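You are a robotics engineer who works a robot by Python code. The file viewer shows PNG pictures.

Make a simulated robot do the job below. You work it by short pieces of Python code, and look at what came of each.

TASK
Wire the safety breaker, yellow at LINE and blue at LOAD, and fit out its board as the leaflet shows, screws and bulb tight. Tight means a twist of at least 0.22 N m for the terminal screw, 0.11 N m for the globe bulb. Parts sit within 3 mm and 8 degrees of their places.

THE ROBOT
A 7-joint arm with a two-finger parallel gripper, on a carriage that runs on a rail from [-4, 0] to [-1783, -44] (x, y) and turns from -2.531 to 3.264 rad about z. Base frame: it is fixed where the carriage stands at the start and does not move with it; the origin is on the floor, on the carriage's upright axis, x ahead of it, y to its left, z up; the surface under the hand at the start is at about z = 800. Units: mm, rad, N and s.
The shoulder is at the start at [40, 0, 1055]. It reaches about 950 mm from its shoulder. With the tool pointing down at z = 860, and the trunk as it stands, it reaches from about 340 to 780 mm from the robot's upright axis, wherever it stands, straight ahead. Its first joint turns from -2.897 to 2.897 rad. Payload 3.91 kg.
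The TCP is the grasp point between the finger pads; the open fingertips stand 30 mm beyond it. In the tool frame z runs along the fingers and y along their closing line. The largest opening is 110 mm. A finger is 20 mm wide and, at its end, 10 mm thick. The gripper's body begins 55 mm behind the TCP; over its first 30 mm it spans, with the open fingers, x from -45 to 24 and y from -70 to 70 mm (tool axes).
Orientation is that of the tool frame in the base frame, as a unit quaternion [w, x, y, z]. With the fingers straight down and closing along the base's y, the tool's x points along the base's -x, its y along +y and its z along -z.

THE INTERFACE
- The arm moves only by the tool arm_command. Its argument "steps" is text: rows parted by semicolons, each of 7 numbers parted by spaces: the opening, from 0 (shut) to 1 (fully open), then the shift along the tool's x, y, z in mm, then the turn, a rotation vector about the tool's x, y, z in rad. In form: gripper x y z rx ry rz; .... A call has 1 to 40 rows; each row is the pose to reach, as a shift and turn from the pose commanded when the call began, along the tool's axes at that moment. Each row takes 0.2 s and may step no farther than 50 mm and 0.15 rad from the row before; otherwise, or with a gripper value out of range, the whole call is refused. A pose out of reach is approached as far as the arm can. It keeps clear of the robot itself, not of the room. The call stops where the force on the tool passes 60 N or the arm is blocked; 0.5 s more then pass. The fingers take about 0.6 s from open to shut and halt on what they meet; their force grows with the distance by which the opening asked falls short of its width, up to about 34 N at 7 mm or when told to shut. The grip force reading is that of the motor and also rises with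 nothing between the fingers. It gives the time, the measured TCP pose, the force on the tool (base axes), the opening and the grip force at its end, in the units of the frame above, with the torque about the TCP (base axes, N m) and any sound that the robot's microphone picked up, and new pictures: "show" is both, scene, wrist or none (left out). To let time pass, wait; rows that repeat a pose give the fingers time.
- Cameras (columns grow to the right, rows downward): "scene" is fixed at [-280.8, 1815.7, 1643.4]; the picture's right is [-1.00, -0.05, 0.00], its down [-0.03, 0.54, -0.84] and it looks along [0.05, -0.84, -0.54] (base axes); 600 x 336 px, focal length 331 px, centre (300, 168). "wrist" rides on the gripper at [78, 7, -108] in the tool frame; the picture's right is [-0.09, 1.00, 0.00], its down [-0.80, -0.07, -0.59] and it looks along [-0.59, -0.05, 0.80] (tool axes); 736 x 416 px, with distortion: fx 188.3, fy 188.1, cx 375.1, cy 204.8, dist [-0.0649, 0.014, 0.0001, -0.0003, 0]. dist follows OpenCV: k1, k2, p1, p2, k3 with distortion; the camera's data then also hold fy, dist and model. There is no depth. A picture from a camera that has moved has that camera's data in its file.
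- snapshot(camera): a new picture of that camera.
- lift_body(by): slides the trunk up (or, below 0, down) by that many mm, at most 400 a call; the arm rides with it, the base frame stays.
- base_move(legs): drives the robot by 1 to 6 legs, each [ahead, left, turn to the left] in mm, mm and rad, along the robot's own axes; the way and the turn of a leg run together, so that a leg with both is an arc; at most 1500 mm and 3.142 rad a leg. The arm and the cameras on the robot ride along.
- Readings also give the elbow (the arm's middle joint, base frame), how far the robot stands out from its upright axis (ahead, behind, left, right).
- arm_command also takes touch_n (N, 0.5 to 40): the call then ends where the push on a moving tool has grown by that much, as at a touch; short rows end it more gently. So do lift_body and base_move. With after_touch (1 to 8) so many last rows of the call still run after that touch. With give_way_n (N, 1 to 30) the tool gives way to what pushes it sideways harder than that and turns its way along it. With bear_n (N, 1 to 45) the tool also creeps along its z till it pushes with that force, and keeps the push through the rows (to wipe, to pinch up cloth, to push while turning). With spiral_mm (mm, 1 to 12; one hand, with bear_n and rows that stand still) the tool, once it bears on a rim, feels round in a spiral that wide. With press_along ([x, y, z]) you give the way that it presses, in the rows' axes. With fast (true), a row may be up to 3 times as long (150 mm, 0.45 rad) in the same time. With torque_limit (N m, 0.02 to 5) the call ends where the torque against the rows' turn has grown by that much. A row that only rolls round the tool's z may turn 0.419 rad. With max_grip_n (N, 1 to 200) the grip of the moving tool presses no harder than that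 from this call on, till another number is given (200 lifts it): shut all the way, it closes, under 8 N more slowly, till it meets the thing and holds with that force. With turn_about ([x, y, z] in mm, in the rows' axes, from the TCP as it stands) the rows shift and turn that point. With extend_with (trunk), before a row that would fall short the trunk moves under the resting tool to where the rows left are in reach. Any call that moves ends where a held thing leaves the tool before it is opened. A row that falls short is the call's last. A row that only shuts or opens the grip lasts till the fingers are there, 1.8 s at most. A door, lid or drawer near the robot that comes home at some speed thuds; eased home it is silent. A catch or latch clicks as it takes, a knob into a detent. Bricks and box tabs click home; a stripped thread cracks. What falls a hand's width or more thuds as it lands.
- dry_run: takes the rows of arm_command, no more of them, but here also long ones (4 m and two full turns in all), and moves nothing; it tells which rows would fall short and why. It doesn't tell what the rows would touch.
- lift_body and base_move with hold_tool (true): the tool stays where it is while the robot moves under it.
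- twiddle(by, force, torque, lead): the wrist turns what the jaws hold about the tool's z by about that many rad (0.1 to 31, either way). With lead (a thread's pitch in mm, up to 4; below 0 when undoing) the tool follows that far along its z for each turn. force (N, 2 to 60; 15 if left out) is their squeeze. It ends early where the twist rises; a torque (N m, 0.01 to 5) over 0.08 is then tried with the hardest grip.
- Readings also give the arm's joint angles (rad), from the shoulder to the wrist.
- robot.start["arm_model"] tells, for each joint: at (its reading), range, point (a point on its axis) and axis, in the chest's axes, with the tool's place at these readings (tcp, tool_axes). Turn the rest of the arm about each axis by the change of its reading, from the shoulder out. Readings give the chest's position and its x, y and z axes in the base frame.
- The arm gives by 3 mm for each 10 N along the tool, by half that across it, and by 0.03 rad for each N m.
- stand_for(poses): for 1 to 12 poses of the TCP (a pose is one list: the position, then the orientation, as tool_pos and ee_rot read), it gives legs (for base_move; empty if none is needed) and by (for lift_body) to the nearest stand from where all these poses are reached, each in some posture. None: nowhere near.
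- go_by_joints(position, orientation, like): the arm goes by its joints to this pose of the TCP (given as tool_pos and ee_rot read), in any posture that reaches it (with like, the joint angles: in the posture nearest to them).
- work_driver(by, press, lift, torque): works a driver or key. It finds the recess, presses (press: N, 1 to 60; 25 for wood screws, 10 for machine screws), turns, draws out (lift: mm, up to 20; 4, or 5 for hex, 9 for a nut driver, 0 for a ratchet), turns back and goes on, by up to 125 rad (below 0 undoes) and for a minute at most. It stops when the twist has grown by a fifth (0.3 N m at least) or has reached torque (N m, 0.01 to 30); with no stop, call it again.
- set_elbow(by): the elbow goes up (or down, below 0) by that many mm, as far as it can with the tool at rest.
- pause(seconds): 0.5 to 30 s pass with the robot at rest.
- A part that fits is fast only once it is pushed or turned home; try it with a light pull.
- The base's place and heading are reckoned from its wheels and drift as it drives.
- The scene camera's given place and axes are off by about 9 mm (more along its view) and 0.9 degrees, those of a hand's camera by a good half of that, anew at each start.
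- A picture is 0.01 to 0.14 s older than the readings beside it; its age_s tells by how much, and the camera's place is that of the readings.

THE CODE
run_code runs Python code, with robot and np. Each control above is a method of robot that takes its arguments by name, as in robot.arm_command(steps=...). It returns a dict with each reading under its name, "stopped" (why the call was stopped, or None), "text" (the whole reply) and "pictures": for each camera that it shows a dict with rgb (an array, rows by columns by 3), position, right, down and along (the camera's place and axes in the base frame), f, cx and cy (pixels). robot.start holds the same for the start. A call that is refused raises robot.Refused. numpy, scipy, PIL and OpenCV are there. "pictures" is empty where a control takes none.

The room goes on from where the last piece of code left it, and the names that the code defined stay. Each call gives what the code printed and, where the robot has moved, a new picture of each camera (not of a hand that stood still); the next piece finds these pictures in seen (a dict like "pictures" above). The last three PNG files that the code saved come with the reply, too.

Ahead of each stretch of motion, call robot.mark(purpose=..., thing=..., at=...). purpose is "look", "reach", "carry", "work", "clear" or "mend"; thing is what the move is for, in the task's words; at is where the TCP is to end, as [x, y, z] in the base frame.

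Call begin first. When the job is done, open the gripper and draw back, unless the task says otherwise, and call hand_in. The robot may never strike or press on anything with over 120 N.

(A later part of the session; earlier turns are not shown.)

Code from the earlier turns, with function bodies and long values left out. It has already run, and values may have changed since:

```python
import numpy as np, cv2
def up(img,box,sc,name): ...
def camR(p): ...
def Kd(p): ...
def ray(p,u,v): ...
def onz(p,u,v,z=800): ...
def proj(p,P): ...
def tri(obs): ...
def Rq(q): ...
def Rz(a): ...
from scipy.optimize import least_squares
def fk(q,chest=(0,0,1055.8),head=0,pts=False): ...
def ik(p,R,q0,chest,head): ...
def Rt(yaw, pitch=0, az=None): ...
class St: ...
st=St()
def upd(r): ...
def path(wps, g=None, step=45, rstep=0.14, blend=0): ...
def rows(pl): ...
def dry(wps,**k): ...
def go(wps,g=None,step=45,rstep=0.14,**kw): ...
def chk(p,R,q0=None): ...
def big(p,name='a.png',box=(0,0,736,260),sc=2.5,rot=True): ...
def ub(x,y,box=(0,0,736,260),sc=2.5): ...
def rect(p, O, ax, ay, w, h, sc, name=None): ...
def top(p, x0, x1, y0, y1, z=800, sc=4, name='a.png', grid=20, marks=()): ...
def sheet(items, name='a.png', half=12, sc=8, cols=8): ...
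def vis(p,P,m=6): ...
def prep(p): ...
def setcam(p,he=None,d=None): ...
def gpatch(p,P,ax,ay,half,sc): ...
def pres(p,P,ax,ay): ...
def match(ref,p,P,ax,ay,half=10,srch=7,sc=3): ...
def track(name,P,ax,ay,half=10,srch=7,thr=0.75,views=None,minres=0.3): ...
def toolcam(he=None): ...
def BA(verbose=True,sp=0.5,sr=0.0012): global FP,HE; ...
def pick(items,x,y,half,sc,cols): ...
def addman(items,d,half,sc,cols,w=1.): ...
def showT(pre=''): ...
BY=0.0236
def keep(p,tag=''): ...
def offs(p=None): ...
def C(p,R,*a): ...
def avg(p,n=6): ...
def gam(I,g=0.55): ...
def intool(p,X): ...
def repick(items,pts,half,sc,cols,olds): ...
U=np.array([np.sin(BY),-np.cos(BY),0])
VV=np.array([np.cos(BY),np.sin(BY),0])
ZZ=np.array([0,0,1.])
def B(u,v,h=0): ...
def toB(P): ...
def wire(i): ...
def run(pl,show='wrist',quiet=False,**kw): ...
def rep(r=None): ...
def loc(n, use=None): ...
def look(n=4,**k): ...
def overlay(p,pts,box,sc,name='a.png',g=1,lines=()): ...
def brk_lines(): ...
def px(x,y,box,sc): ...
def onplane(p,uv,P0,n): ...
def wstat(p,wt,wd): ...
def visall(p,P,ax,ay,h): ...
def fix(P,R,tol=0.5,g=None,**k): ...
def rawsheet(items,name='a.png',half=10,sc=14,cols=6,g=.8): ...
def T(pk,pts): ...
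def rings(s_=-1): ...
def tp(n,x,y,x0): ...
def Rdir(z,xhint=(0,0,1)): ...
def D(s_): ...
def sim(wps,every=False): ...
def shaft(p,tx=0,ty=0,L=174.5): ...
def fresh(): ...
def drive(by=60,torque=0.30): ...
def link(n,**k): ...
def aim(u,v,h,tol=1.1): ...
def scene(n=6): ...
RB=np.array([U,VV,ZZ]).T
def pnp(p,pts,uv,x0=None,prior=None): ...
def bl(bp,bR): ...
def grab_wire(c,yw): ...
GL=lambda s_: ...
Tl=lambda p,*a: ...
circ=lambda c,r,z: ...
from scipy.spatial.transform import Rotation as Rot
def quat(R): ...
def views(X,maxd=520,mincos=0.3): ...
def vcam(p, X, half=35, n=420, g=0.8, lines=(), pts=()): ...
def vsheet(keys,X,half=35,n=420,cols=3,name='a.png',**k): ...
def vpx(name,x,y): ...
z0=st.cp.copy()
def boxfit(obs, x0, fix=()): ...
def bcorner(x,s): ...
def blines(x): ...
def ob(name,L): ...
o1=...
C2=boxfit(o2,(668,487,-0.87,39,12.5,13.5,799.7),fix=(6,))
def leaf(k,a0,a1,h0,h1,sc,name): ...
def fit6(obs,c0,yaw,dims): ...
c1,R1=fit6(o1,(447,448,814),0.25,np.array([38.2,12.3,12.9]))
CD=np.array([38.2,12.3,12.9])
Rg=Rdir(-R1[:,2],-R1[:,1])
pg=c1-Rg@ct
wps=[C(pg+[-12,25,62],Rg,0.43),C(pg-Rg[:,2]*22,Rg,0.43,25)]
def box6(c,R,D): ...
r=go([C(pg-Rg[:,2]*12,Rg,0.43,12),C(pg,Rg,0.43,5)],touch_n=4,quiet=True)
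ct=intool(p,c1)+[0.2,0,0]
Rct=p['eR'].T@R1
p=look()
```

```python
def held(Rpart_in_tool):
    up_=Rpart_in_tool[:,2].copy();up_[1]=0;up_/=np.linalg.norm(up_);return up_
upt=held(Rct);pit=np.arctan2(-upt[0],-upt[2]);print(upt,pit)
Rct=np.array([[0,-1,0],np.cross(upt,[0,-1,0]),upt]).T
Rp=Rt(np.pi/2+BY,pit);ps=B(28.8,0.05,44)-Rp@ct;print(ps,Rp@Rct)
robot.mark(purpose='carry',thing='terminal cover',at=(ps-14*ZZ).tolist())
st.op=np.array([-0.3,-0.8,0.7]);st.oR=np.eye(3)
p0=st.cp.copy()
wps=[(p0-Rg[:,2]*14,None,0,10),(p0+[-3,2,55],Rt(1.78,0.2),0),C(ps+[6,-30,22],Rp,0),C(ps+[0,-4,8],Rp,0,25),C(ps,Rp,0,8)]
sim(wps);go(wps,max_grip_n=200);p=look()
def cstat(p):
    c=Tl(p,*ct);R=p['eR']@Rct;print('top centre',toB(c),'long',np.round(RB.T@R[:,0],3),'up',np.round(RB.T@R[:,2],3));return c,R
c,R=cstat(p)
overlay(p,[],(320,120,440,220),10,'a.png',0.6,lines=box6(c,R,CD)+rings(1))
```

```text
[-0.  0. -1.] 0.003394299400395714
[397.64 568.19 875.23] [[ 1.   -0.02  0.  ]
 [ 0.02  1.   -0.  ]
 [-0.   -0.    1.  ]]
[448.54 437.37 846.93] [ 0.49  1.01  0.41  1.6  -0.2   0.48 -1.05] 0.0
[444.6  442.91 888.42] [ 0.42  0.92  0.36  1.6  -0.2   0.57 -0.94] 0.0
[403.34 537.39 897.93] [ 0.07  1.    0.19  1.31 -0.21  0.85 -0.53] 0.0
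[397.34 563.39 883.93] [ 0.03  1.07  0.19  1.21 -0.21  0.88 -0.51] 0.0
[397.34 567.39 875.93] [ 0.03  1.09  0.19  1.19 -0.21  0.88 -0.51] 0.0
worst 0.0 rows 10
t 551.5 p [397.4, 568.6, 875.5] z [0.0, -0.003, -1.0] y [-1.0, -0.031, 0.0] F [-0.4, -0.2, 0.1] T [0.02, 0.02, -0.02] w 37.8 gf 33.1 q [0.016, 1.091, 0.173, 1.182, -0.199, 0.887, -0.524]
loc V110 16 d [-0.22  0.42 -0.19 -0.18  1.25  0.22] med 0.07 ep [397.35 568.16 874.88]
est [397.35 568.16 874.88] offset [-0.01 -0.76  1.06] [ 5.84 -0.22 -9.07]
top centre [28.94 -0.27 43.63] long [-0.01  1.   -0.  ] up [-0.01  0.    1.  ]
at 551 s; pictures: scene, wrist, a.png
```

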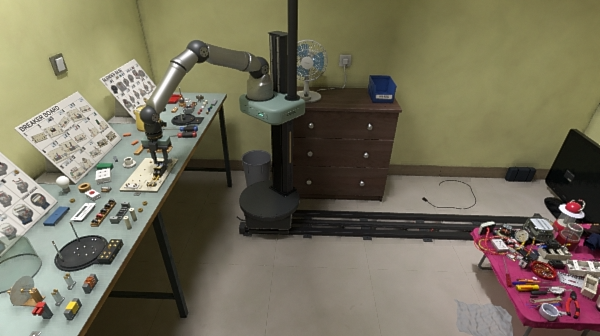

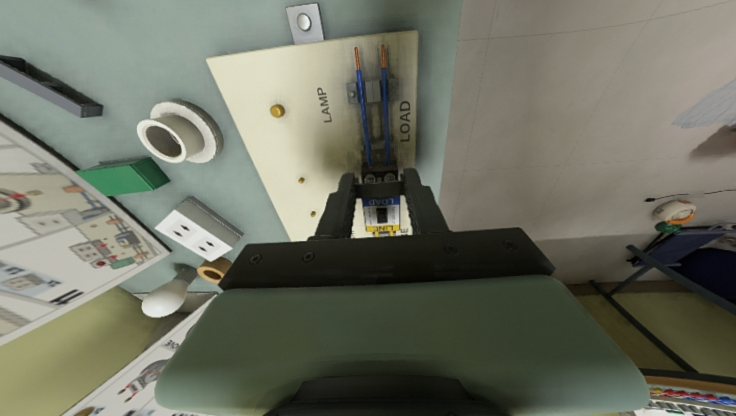

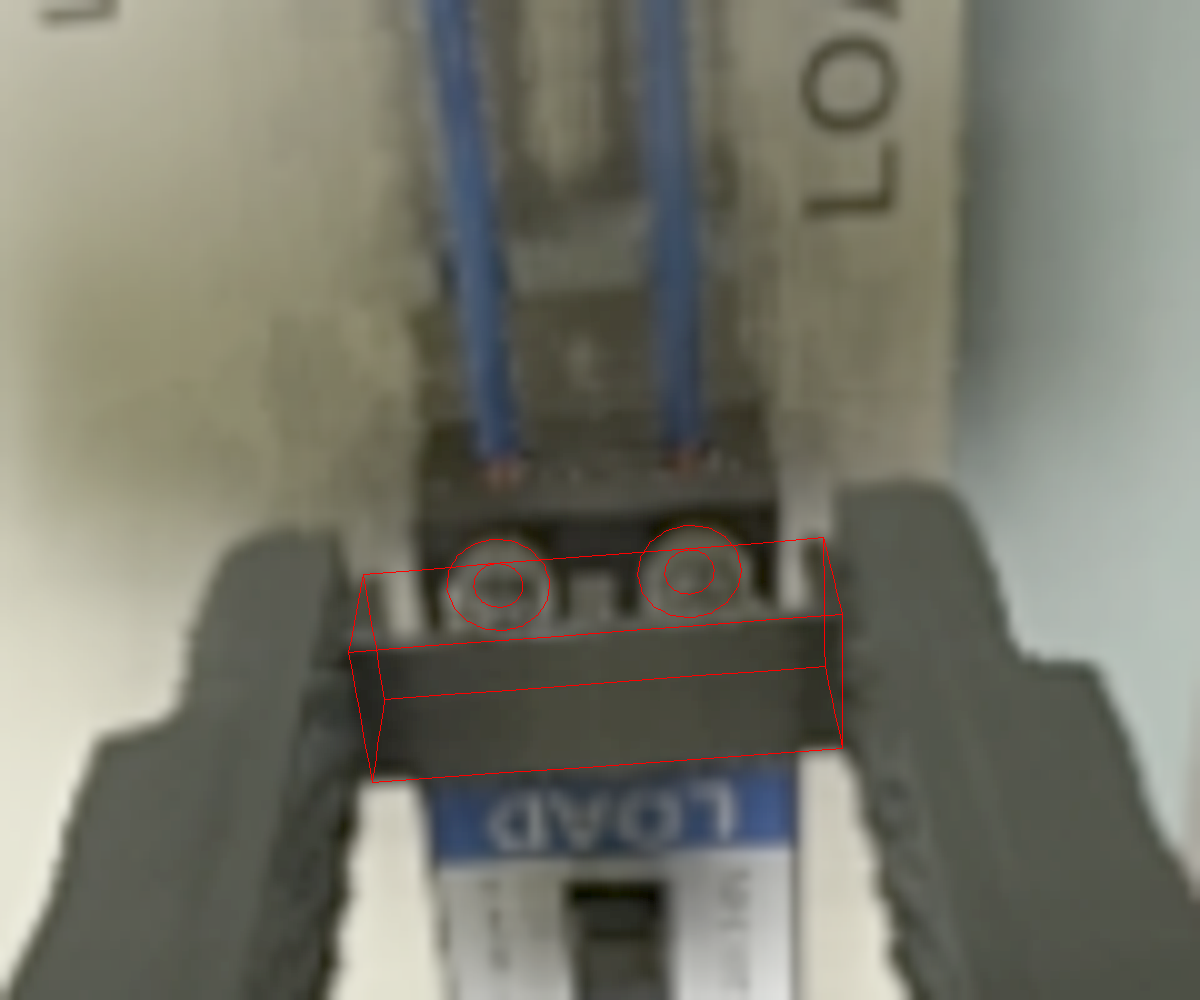

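```python
t1=st.cp-0.4*U+0.2*VV-6*ZZ
r=go([(t1,None,0,4),(t1-9*ZZ,None,0,2)],touch_n=5);p=look();c,R=cstat(p)
overlay(p,[],(320,120,440,220),10,'a.png',0.6,lines=box6(c,R,CD)+rings(1))
```

```text
t 553.1 p [396.2, 569.1, 862.8] z [0.0, -0.003, -1.0] y [-1.0, -0.031, 0.0] F [0.6, -1.1, 4.6] T [-0.07, 0.0, 0.0] w 37.8 gf 33.8 q [0.014, 1.114, 0.169, 1.173, -0.202, 0.871, -0.522]
    {'heard': 'snap'} 
loc V111 15 d [ 0.02 -0.38 -0.32  0.06  0.23  0.46] med 0.07 ep [397.03 568.15 862.39]
est [397.03 568.15 862.39] offset [ 0.49 -0.35 -1.46] [ 5.71  0.4  -8.81]
top centre [28.94 -0.57 31.14] long [-0.01  1.    0.  ] up [-0.01 -0.    1.  ]
at 553 s; pictures: scene, wrist, a.png
```

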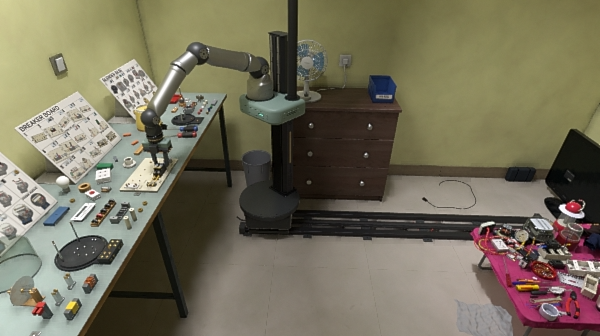

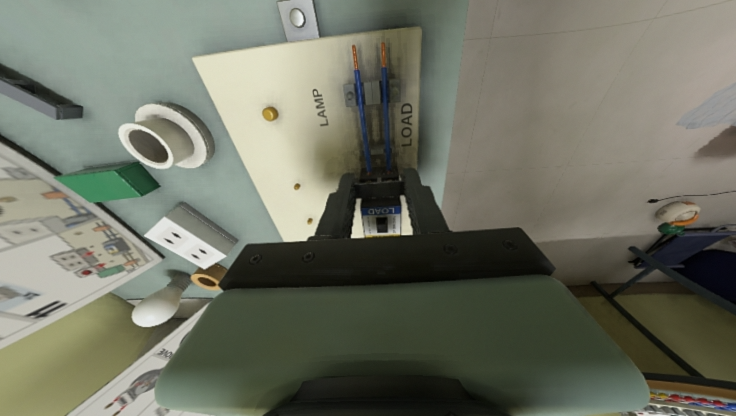

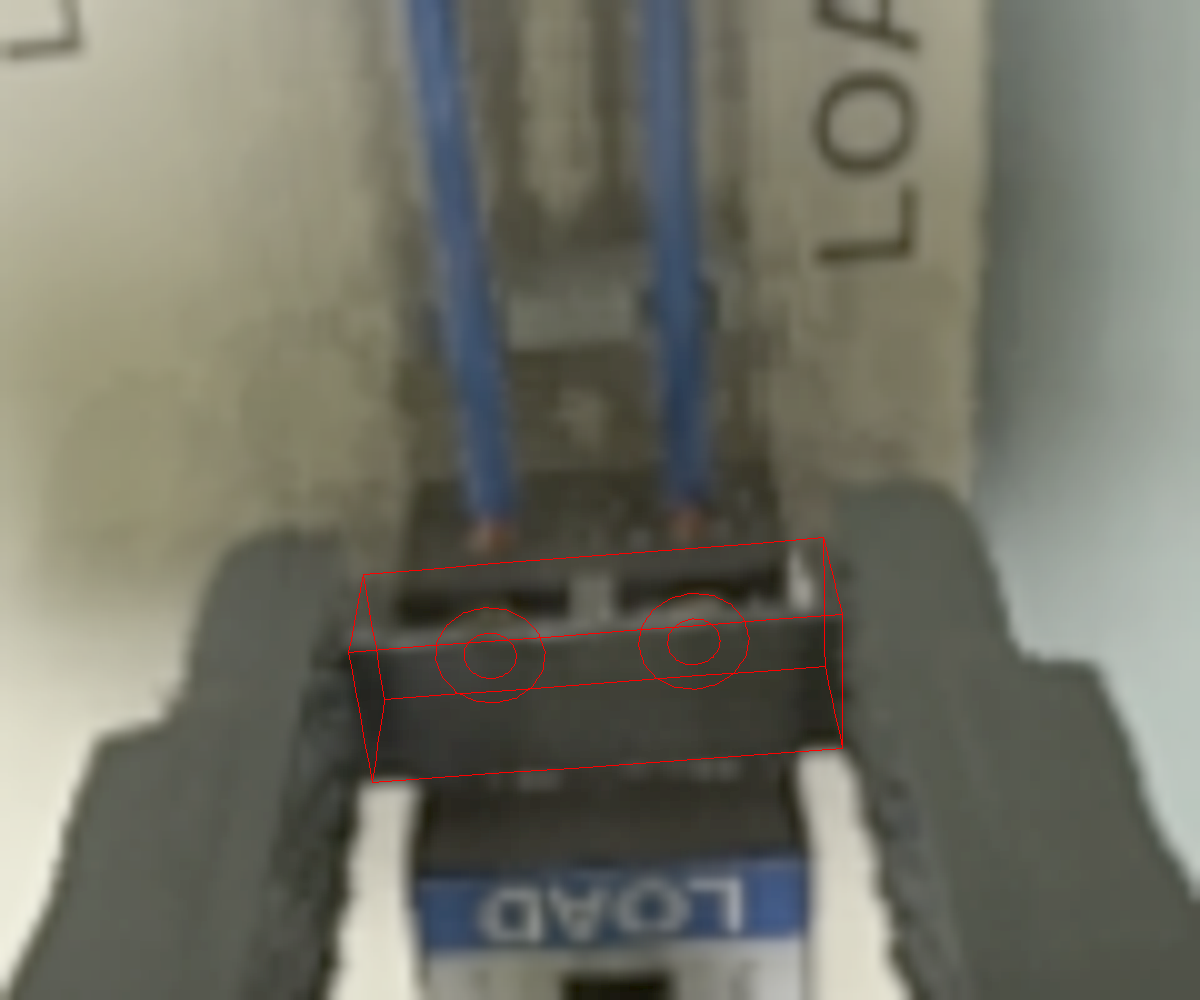

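```python
p0=st.cp+1.3*ZZ
robot.mark(purpose='clear',thing='terminal cover',at=(p0+40*ZZ).tolist())
go([(p0,None,0.0),(p0,None,0.44),(p0+[0,-2,20],None,0.44,20),(p0+[5,-6,45],None,0.44)],quiet=True);p=look()
overlay(p,[],(320,100,440,200),8,'b.png',0.6,lines=box6(B(28.4,0,31.1),RB@Rz(np.pi/2),CD))
c2=np.array([C2[0],C2[1],812.6]);R2=Rz(C2[2])
Rg=Rt(C2[2]+np.pi/2,0.3);ct=np.array([0,0,22.6]);pg=c2-Rg@ct;print(pg)
robot.mark(purpose='reach',thing='terminal cover',at=pg.tolist())
st.op=np.array([0,0.7,0.6]);st.oR=np.eye(3)
wps=[((540,505,905),Rt(1.1,0.15),0.45),C(pg+[-15,-5,42],Rg,0.45),C(pg+[-3,-2,18],Rg,0.45,20)]
sim(wps);go(wps);p=look();print(intool(p,c2))
overlay(p,[c2],(320,120,440,220),10,'a.png',0.7,lines=box6(c2,R2,CD))
```

```text
loc V112 26 d [-0.32 -0.43  0.64  0.35 -0.68  0.74] med 0.12 ep [402.76 561.61 905.82]
est [402.76 561.61 905.82] offset [-0.23  0.19  1.41] [ 4.81 -0.31 -0.03]
[660.34 483.01 834.19]
[540. 505. 905.] [ 0.22  1.09  0.11  1.09 -0.06  0.83 -0.34] 0.0
[645.34 478.71 876.79] [ 0.27  1.26  0.01  0.84  0.01  0.75 -0.07] 0.0
[657.34 481.71 852.79] [ 0.28  1.35  0.01  0.7   0.01  0.79 -0.07] 0.0
worst 0.0 rows 10
t 557.0 p [657.1, 484.1, 852.0] z [0.228, 0.184, -0.956] y [-0.631, 0.776, -0.001] F [-0.4, -0.5, -1.0] T [0.02, -0.02, 0.02] w 49.8 gf 0.1 q [0.271, 1.365, 0.003, 0.677, 0.017, 0.803, -0.075]
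loc V113 2 d [ 0.25  0.02 -0.98  0.61  0.8   0.16] med 0.64 ep [657.63 483.6  851.54]
est [657.63 483.6  851.54] offset [-0.29 -1.89  1.26] [ 1.46 -0.34 -4.6 ]
[ 3.42 -2.16 39.69]
at 557 s; pictures: scene, wrist, b.png, a.png
```

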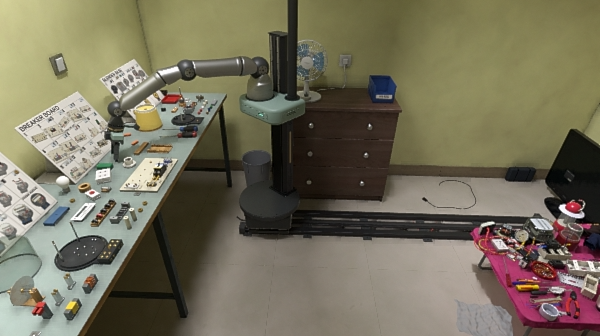

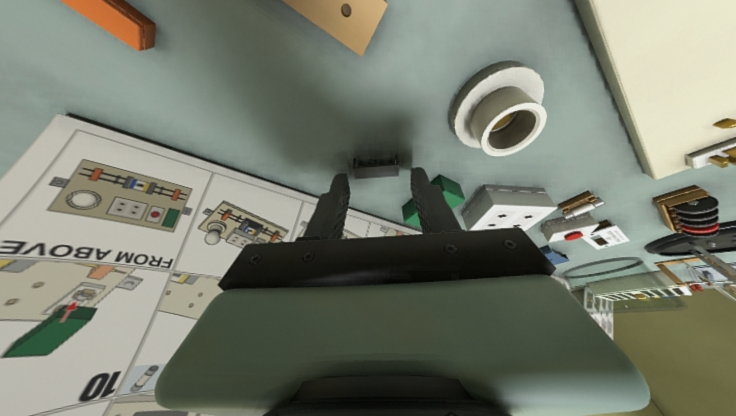

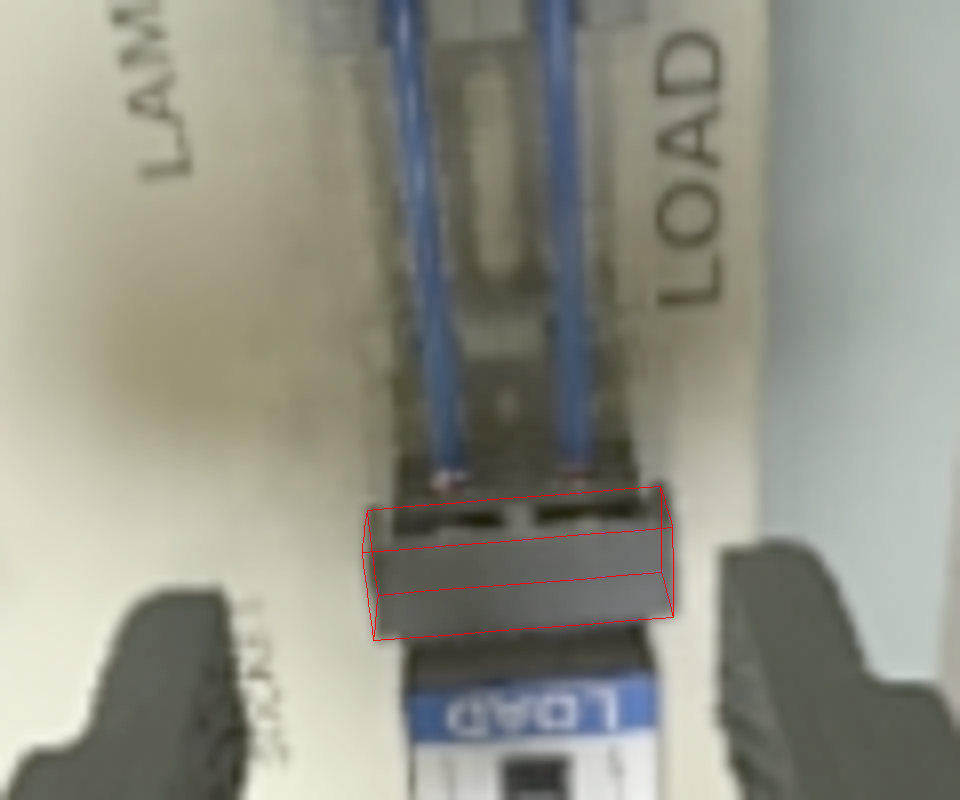

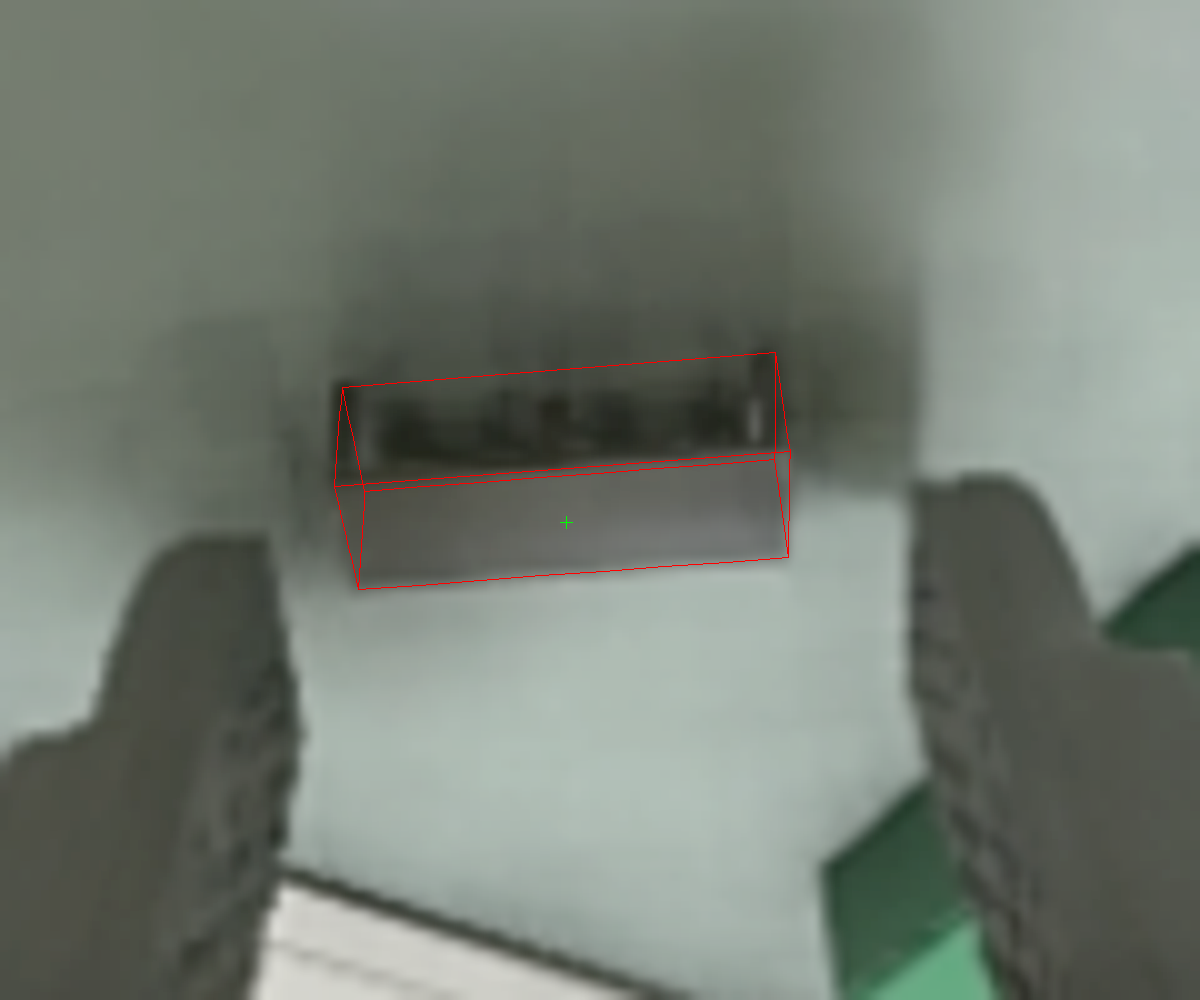

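```python
st.op=np.array([-0.2,-0.9,0.9])
r=go([C(pg+[0,0,9],Rg,0.45,12),C(pg,Rg,0.45,5)],touch_n=4,quiet=True);p=look();print(r['stopped'],intool(p,c2))
ct=intool(p,c2);Rct=p['eR'].T@R2
go([(st.cp,None,0.0)],max_grip_n=20);p=look();ct[1]=0
upt=held(Rct);pit=np.arctan2(-upt[0],-upt[2]);print(upt,pit);Rct=np.array([[0,-1,0],np.cross(upt,[0,-1,0]),upt]).T
overlay(p,[],(320,130,440,230),10,'a.png',0.7,lines=box6(Tl(p,*ct),p['eR']@Rct,CD))
```

```text
loc V114 1 d [ 0.06 -0.25  0.24 -0.16 -0.12 -0.08] med 0.28 ep [659.48 484.31 835.07]
est [659.48 484.31 835.07] offset [ 0.67 -2.19  0.02] [ 4.32  0.04 -0.88]
None [ 0.35 -1.47 23.41]
t 558.9 p [659.4, 484.8, 834.8] z [0.231, 0.184, -0.955] y [-0.624, 0.781, -0.001] F [-0.8, 0.0, -0.7] T [0.01, 0.01, -0.03] w 38.1 gf 16.1 q [0.272, 1.415, 0.002, 0.621, 0.019, 0.806, -0.068]
    {'mean force': [0.05, 0.07, 0.19]} 
loc V115 1 d [ 0.09 -0.3   0.31 -0.21 -0.16 -0.09] med 0.36 ep [659.38 484.35 835.06]
est [659.38 484.35 835.06] offset [ 0.76 -2.24  0.03] [ 3.43 -0.33 -1.02]
[-0.29  0.   -0.96] 0.2985137747515066
at 559 s; pictures: scene, wrist, a.png
```

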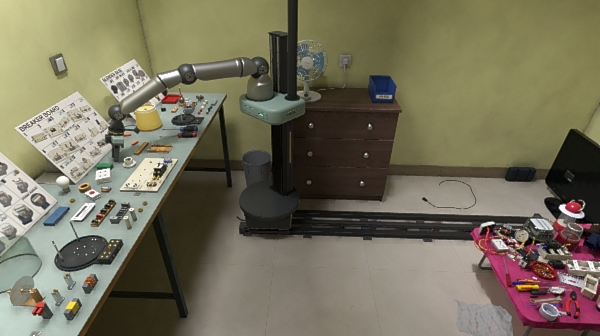

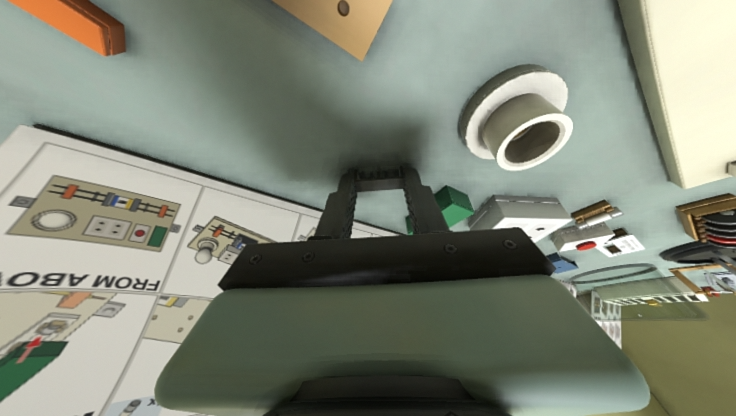

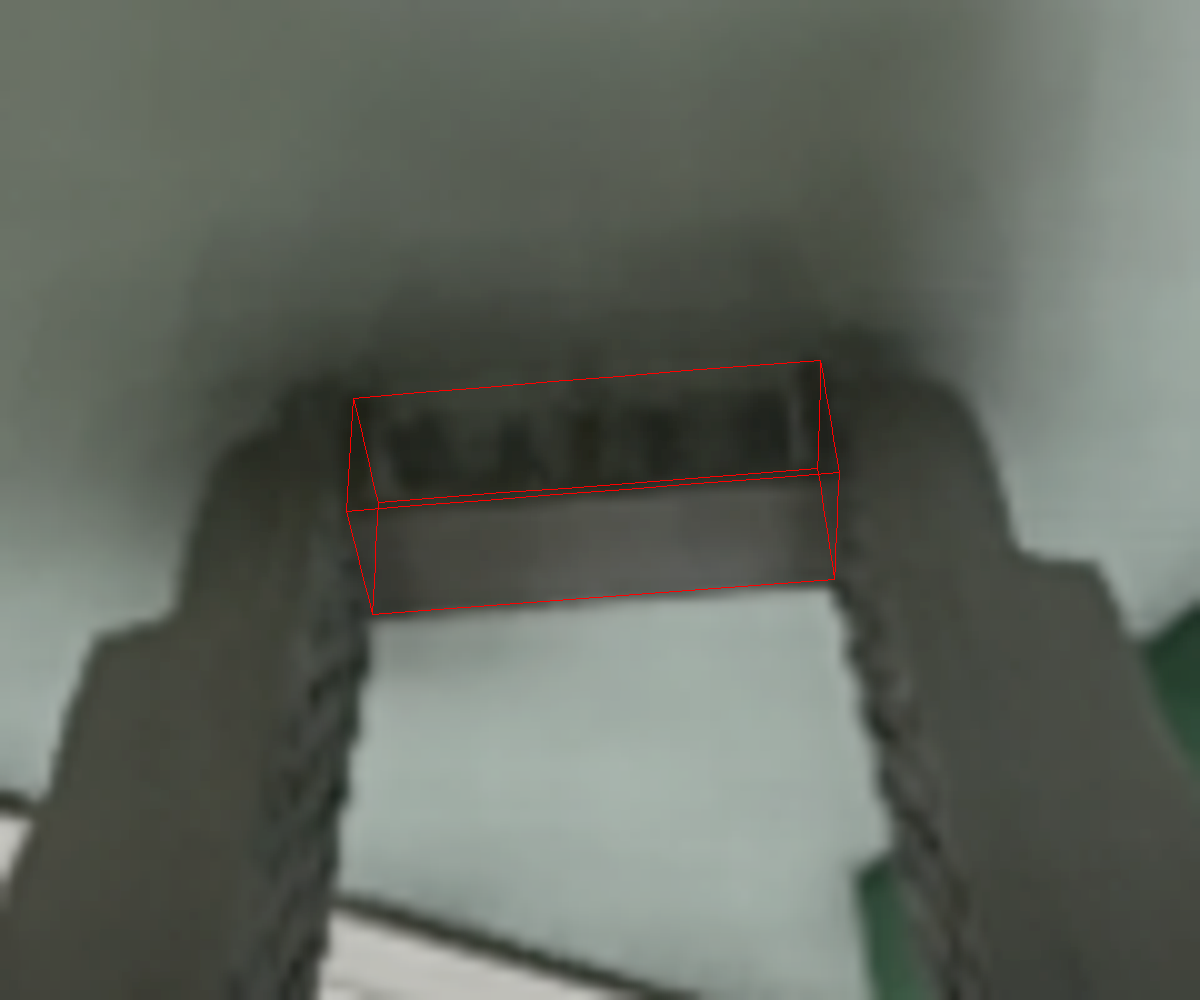

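```python
ct[0]-=0.25
Rp=Rt(np.pi/2+BY,pit);ps=B(-28.9,0.05,44)-Rp@ct;print(ps)
robot.mark(purpose='carry',thing='terminal cover',at=(ps-13*ZZ).tolist())
st.op=np.array([-0.3,-0.6,0.8]);st.oR=np.eye(3)
p0=st.cp.copy()
wps=[(p0+[-2,-1,12],None,0,12),(p0+[-25,-5,55],None,0),((520,570,915),Rt(1.15,pit),0),C(ps+[18,3,32],Rp,0),C(ps+[0,2,14],Rp,0,25),C(ps+[0,0,3],Rp,0,8)]
sim(wps);go(wps,max_grip_n=200);p=look()
c,R=cstat(p)
overlay(p,[],(320,120,440,220),10,'a.png',0.6,lines=box6(c,R,CD)+brk_lines()[-1:])
```

```text
[396.38 621.61 878.05]
[658.14 481.11 847.09] [ 0.28  1.37  0.    0.69  0.02  0.78 -0.07] 0.0
[635.14 477.11 890.09] [ 0.26  1.2   0.    0.92  0.02  0.72 -0.06] 0.0
[520. 570. 915.] [ 0.17  1.1   0.16  1.07 -0.05  0.7  -0.34] 0.0
[414.08 624.01 910.85] [ 0.11  1.08  0.31  1.16 -0.12  0.7  -0.61] 0.0
[396.08 623.01 892.85] [ 0.09  1.08  0.3   1.21 -0.12  0.64 -0.59] 0.0
[396.08 621.01 881.85] [ 0.09  1.09  0.29  1.22 -0.13  0.62 -0.6 ] 0.0
worst 0.0 rows 16
t 562.5 p [396.5, 622.9, 880.7] z [-0.006, 0.294, -0.956] y [-1.0, -0.021, -0.0] F [0.3, 0.0, 0.3] T [-0.01, -0.04, 0.04] w 37.6 gf 33.6 q [0.087, 1.096, 0.286, 1.211, -0.117, 0.62, -0.602]
loc V116 9 d [-0.41 -0.67 -0.48 -0.16  0.06  0.6 ] med 0.08 ep [396.23 621.86 880.46]
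est [396.23 621.86 880.46] offset [-0.15 -0.86  1.4 ] [ 0.89 -0.59  1.1 ]
top centre [-29.14  -0.1   46.4 ] long [ 0.  1. -0.] up [-0.  0.  1.]
at 563 s; pictures: scene, wrist, a.png
```

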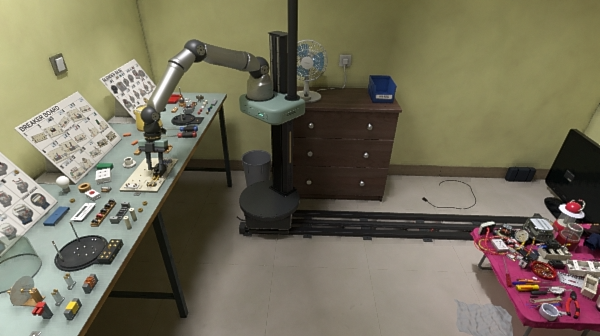

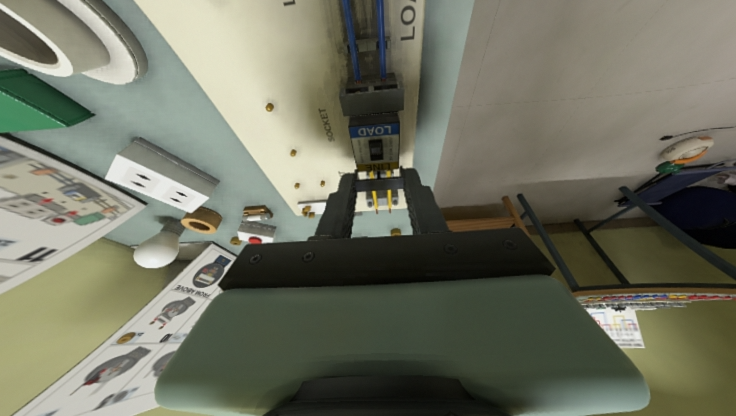

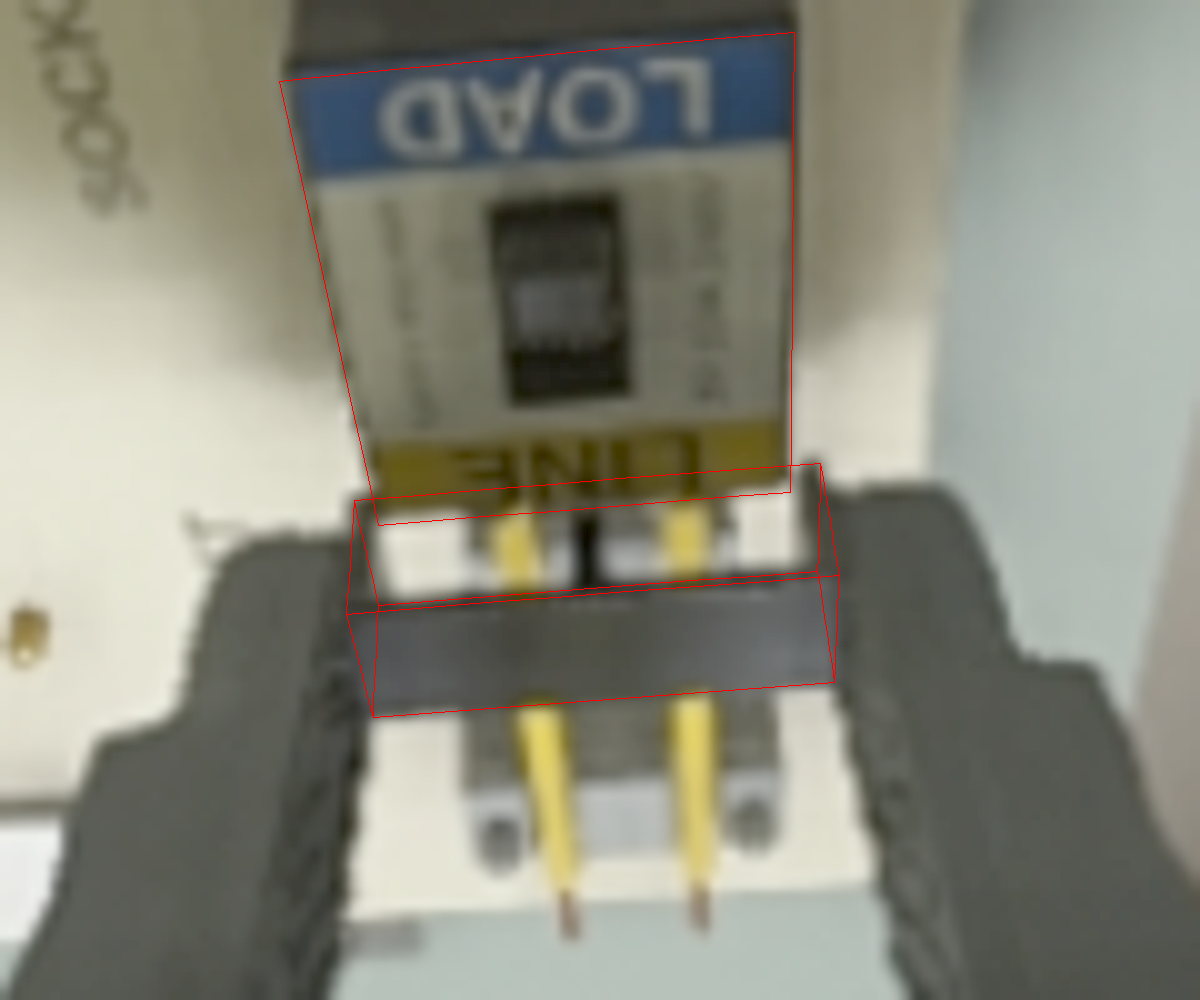

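```python
t1=st.cp+0.4*U+0.1*VV-9*ZZ
r=go([(t1,None,0,4),(t1-9*ZZ,None,0,2)],touch_n=6);p=look();c,R=cstat(p)
overlay(p,[],(320,120,440,220),10,'a.png',0.6,lines=box6(c,R,CD)+brk_lines()[-1:])
```

```text
t 564.6 p [396.5, 622.1, 870.0] z [-0.006, 0.294, -0.956] y [-1.0, -0.021, -0.0] F [0.3, -0.8, 1.1] T [-0.02, -0.03, 0.0] w 37.6 gf 34.0 q [0.087, 1.115, 0.284, 1.206, -0.119, 0.606, -0.604]
    {'stopped in row 8': "the force on the tool changed by as much as was asked; the commanded pose now lies on the row's line, as far along as the tool got"} 
loc V117 9 d [ 0.26  0.04 -0.09  0.1  -0.01  0.72] med 0.1 ep [396.41 620.98 869.74]
est [396.41 620.98 869.74] offset [-0.22 -0.37  0.26] [ 0.82 -0.38 -0.02]
top centre [-28.25   0.05  35.68] long [-0.  1. -0.] up [-0.  0.  1.]
at 565 s; pictures: scene, wrist, a.png
```

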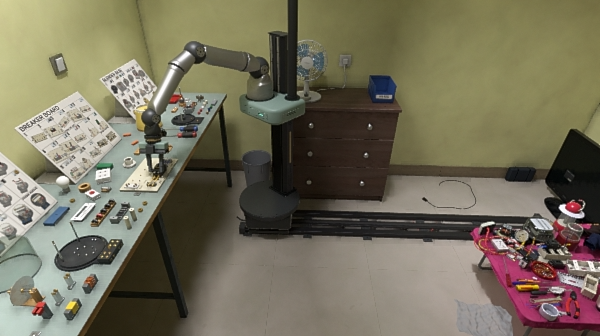

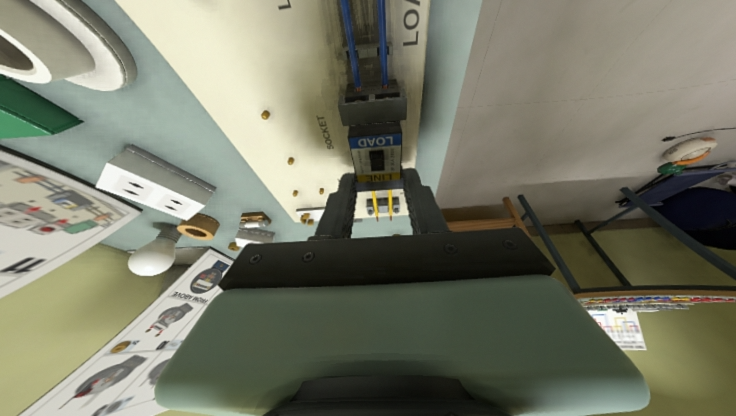

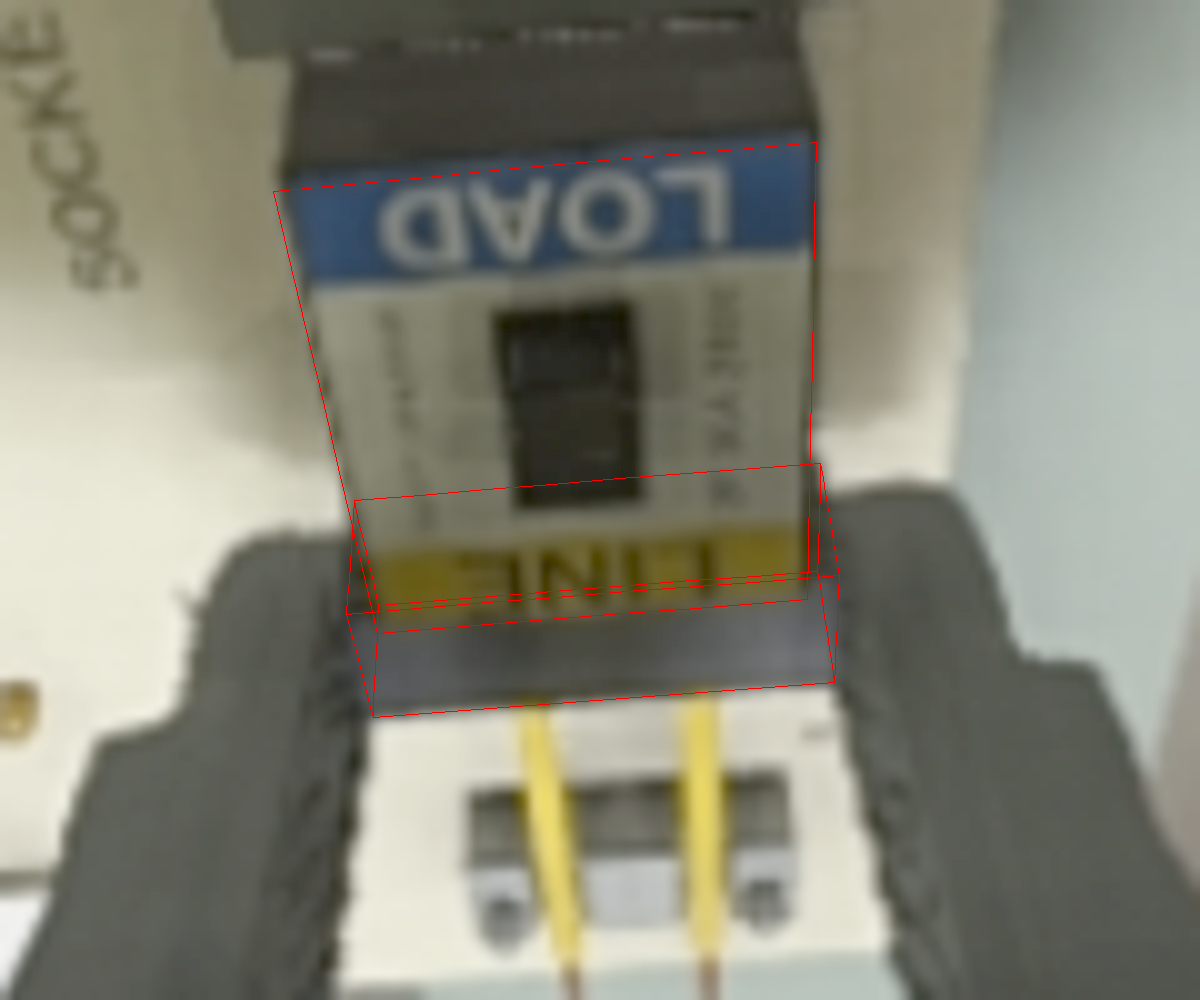

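```python
t1=st.cp-1.2*U+1.0*ZZ
r=go([(t1,None,0,2),(t1-8*ZZ,None,0,2)],touch_n=6);p=look();c,R=cstat(p)
overlay(p,[],(320,120,440,220),10,'a.png',0.6,lines=box6(c,R,CD)+brk_lines()[-1:])
```

```text
t 565.8 p [397.1, 623.2, 865.6] z [-0.003, 0.294, -0.956] y [-1.0, -0.022, -0.003] F [-0.1, 0.0, 5.4] T [0.01, 0.0, -0.01] w 37.6 gf 33.3 q [0.084, 1.126, 0.284, 1.199, -0.119, 0.6, -0.606]
    {'heard': 'snap'} 
loc V118 7 d [-0.52 -0.24 -0.08  0.03 -0.05 -0.46] med 0.07 ep [396.39 622.54 864.32]
est [396.39 622.54 864.32] offset [-0.23 -0.74 -1.32] [-0.3   1.85  0.82]
top centre [-29.84   0.13  30.26] long [0. 1. 0.] up [ 0. -0.  1.]
at 566 s; pictures: scene, wrist, a.png
```

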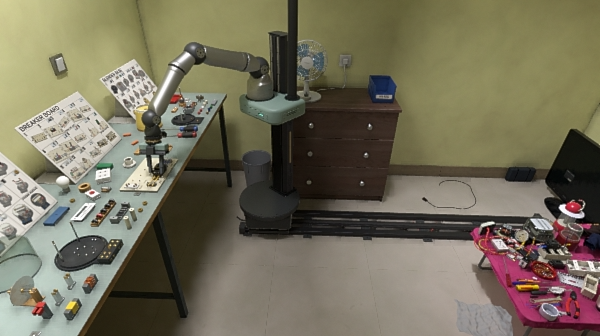

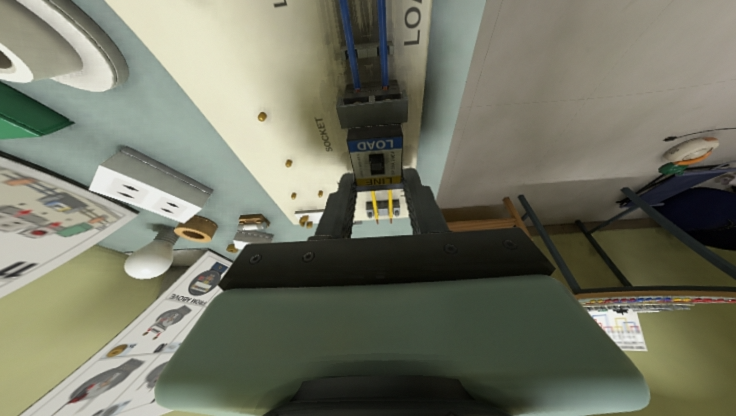

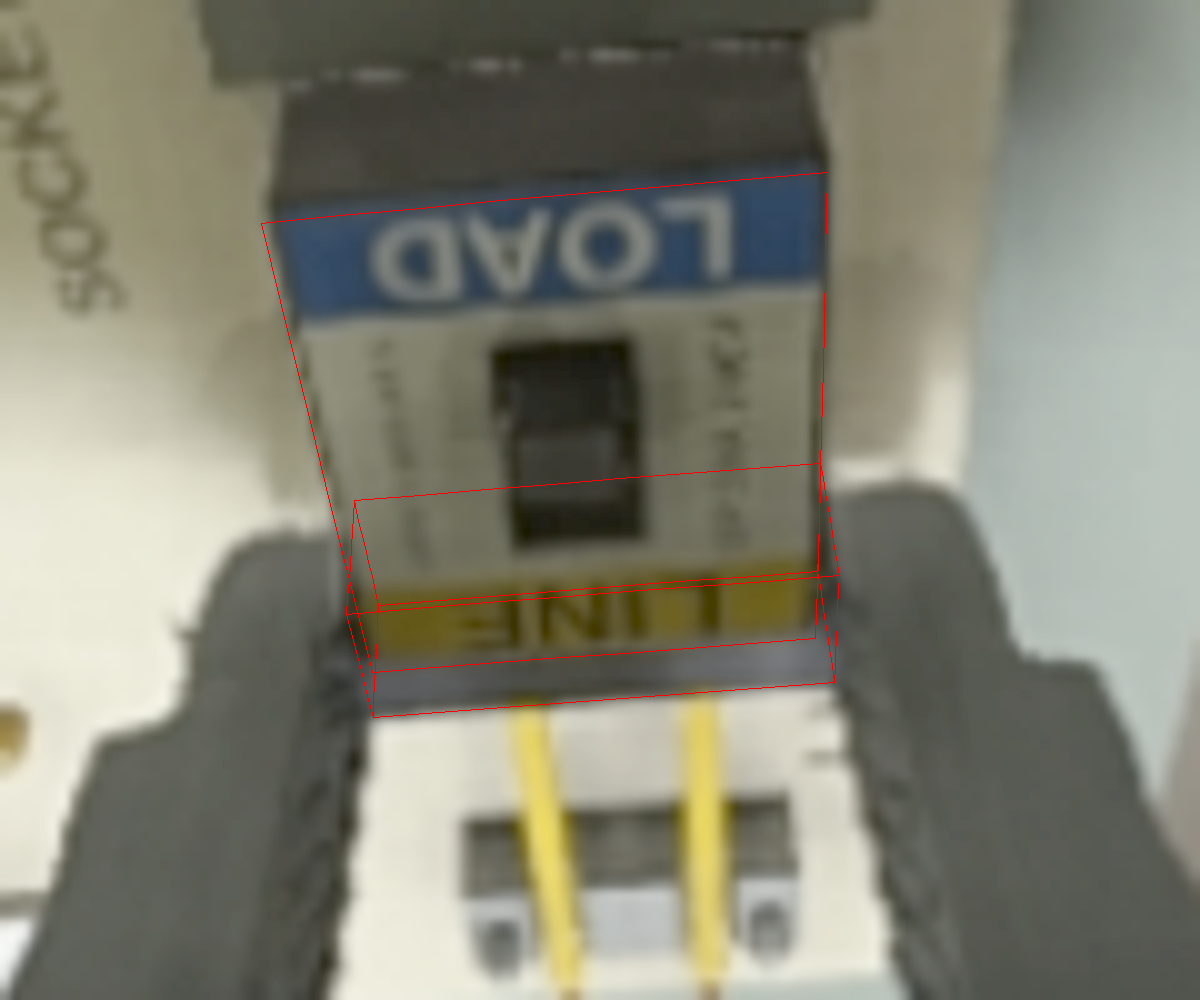

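```python
XO1=(655,320,805);XO2=(738,236,805)
print(views(XO1,260));print(views(XO2,330))
```

```text
[('WD', 260, 239, 130, 58), ('WJ', 248, 140, -156, 29), ('V1', 242, 128, -157, 24), ('V8', 225, 133, -154, 31), ('V9', 217, 124, -155, 27), ('V10', 217, 125, -154, 27), ('V57', 198, 115, -156, 35), ('V58', 189, 109, -155, 31), ('V59', 189, 110, -156, 32), ('V65', 175, 113, -150, 40), ('V66', 169, 108, -151, 36), ('V67', 169, 109, -151, 36), ('V72', 165, 136, 153, 60), ('V73', 153, 125, 152, 57), ('V74', 168, 137, 151, 60), ('V80', 148, 107, -175, 68), ('V81', 133, 95, -174, 67), ('V82', 134, 96, -174, 67), ('V83', 166, 129, 172, 69)]
[('V72', 244, 161, 142, 36), ('V73', 237, 150, 142, 33), ('V74', 248, 162, 141, 36), ('V80', 210, 189, 150, 41), ('V81', 198, 177, 150, 38), ('V82', 199, 178, 150, 38), ('V83', 230, 211, 147, 42)]
at 566 s; pictures: none, as the robot has not moved
```

```python
vsheet(['V66','V58','V73','V81','V83','V1'],XO1,32,420,3,'a.png')
vsheet(['V73','V81','V83','V92','V91','WA'],XO2,32,420,3,'b.png')
print(views(B(95,0,12),200));print(views(B(-95,0,12),260))
vsheet(['V104','V110','V64','V79','V106','V112'],B(95,0,12),28,420,3,'c.png',pts=[B(95,15.5,15.5),B(95,-15.5,15.5)],lines=brk_lines()[-2:-1])
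```

```text
[('WH', 152, 111, 110, 83), ('WI', 140, 100, 104, 81), ('V50', 154, 112, 159, 62), ('V51', 153, 112, 158, 62), ('V52', 148, 107, 103, 82), ('V53', 142, 102, 103, 82), ('V60', 147, 141, -87, 42), ('V61', 139, 135, -87, 39), ('V62', 129, 124, -86, 42), ('V63', 129, 124, -86, 42), ('V64', 162, 144, -87, 54), ('V68', 149, 143, -94, 42), ('V70', 130, 125, -96, 42), ('V71', 164, 145, -97, 54), ('V75', 158, 132, -82, 79), ('V76', 149, 127, -81, 76), ('V77', 149, 126, -83, 77), ('V78', 142, 121, -83, 76), ('V79', 178, 151, -84, 77), ('V84', 163, 140, -146, 69), ('V85', 152, 131, -146, 67), ('V86', 149, 129, -146, 67), ('V87', 149, 129, -147, 67), ('V88', 149, 128, -147, 67), ('V89', 149, 129, -148, 67), ('V90', 192, 165, -138, 71), ('V104', 177, 130, 107, 83), ('V105', 140, 101, 98, 82), ('V106', 140, 101, 102, 82), ('V110', 160, 136, -108, 86), ('V111', 147, 126, -109, 85), ('V112', 191, 164, -87, 85)]
[('V7', 202, 187, -85, 57), ('V15', 219, 212, -91, 46), ('V23', 136, 124, -82, 55), ('V24', 127, 121, -81, 47), ('V54', 178, 165, -87, 55), ('V55', 139, 133, -86, 47), ('V56', 140, 134, -85, 47)]
at 566 s; pictures: a.png, b.png, c.png
```

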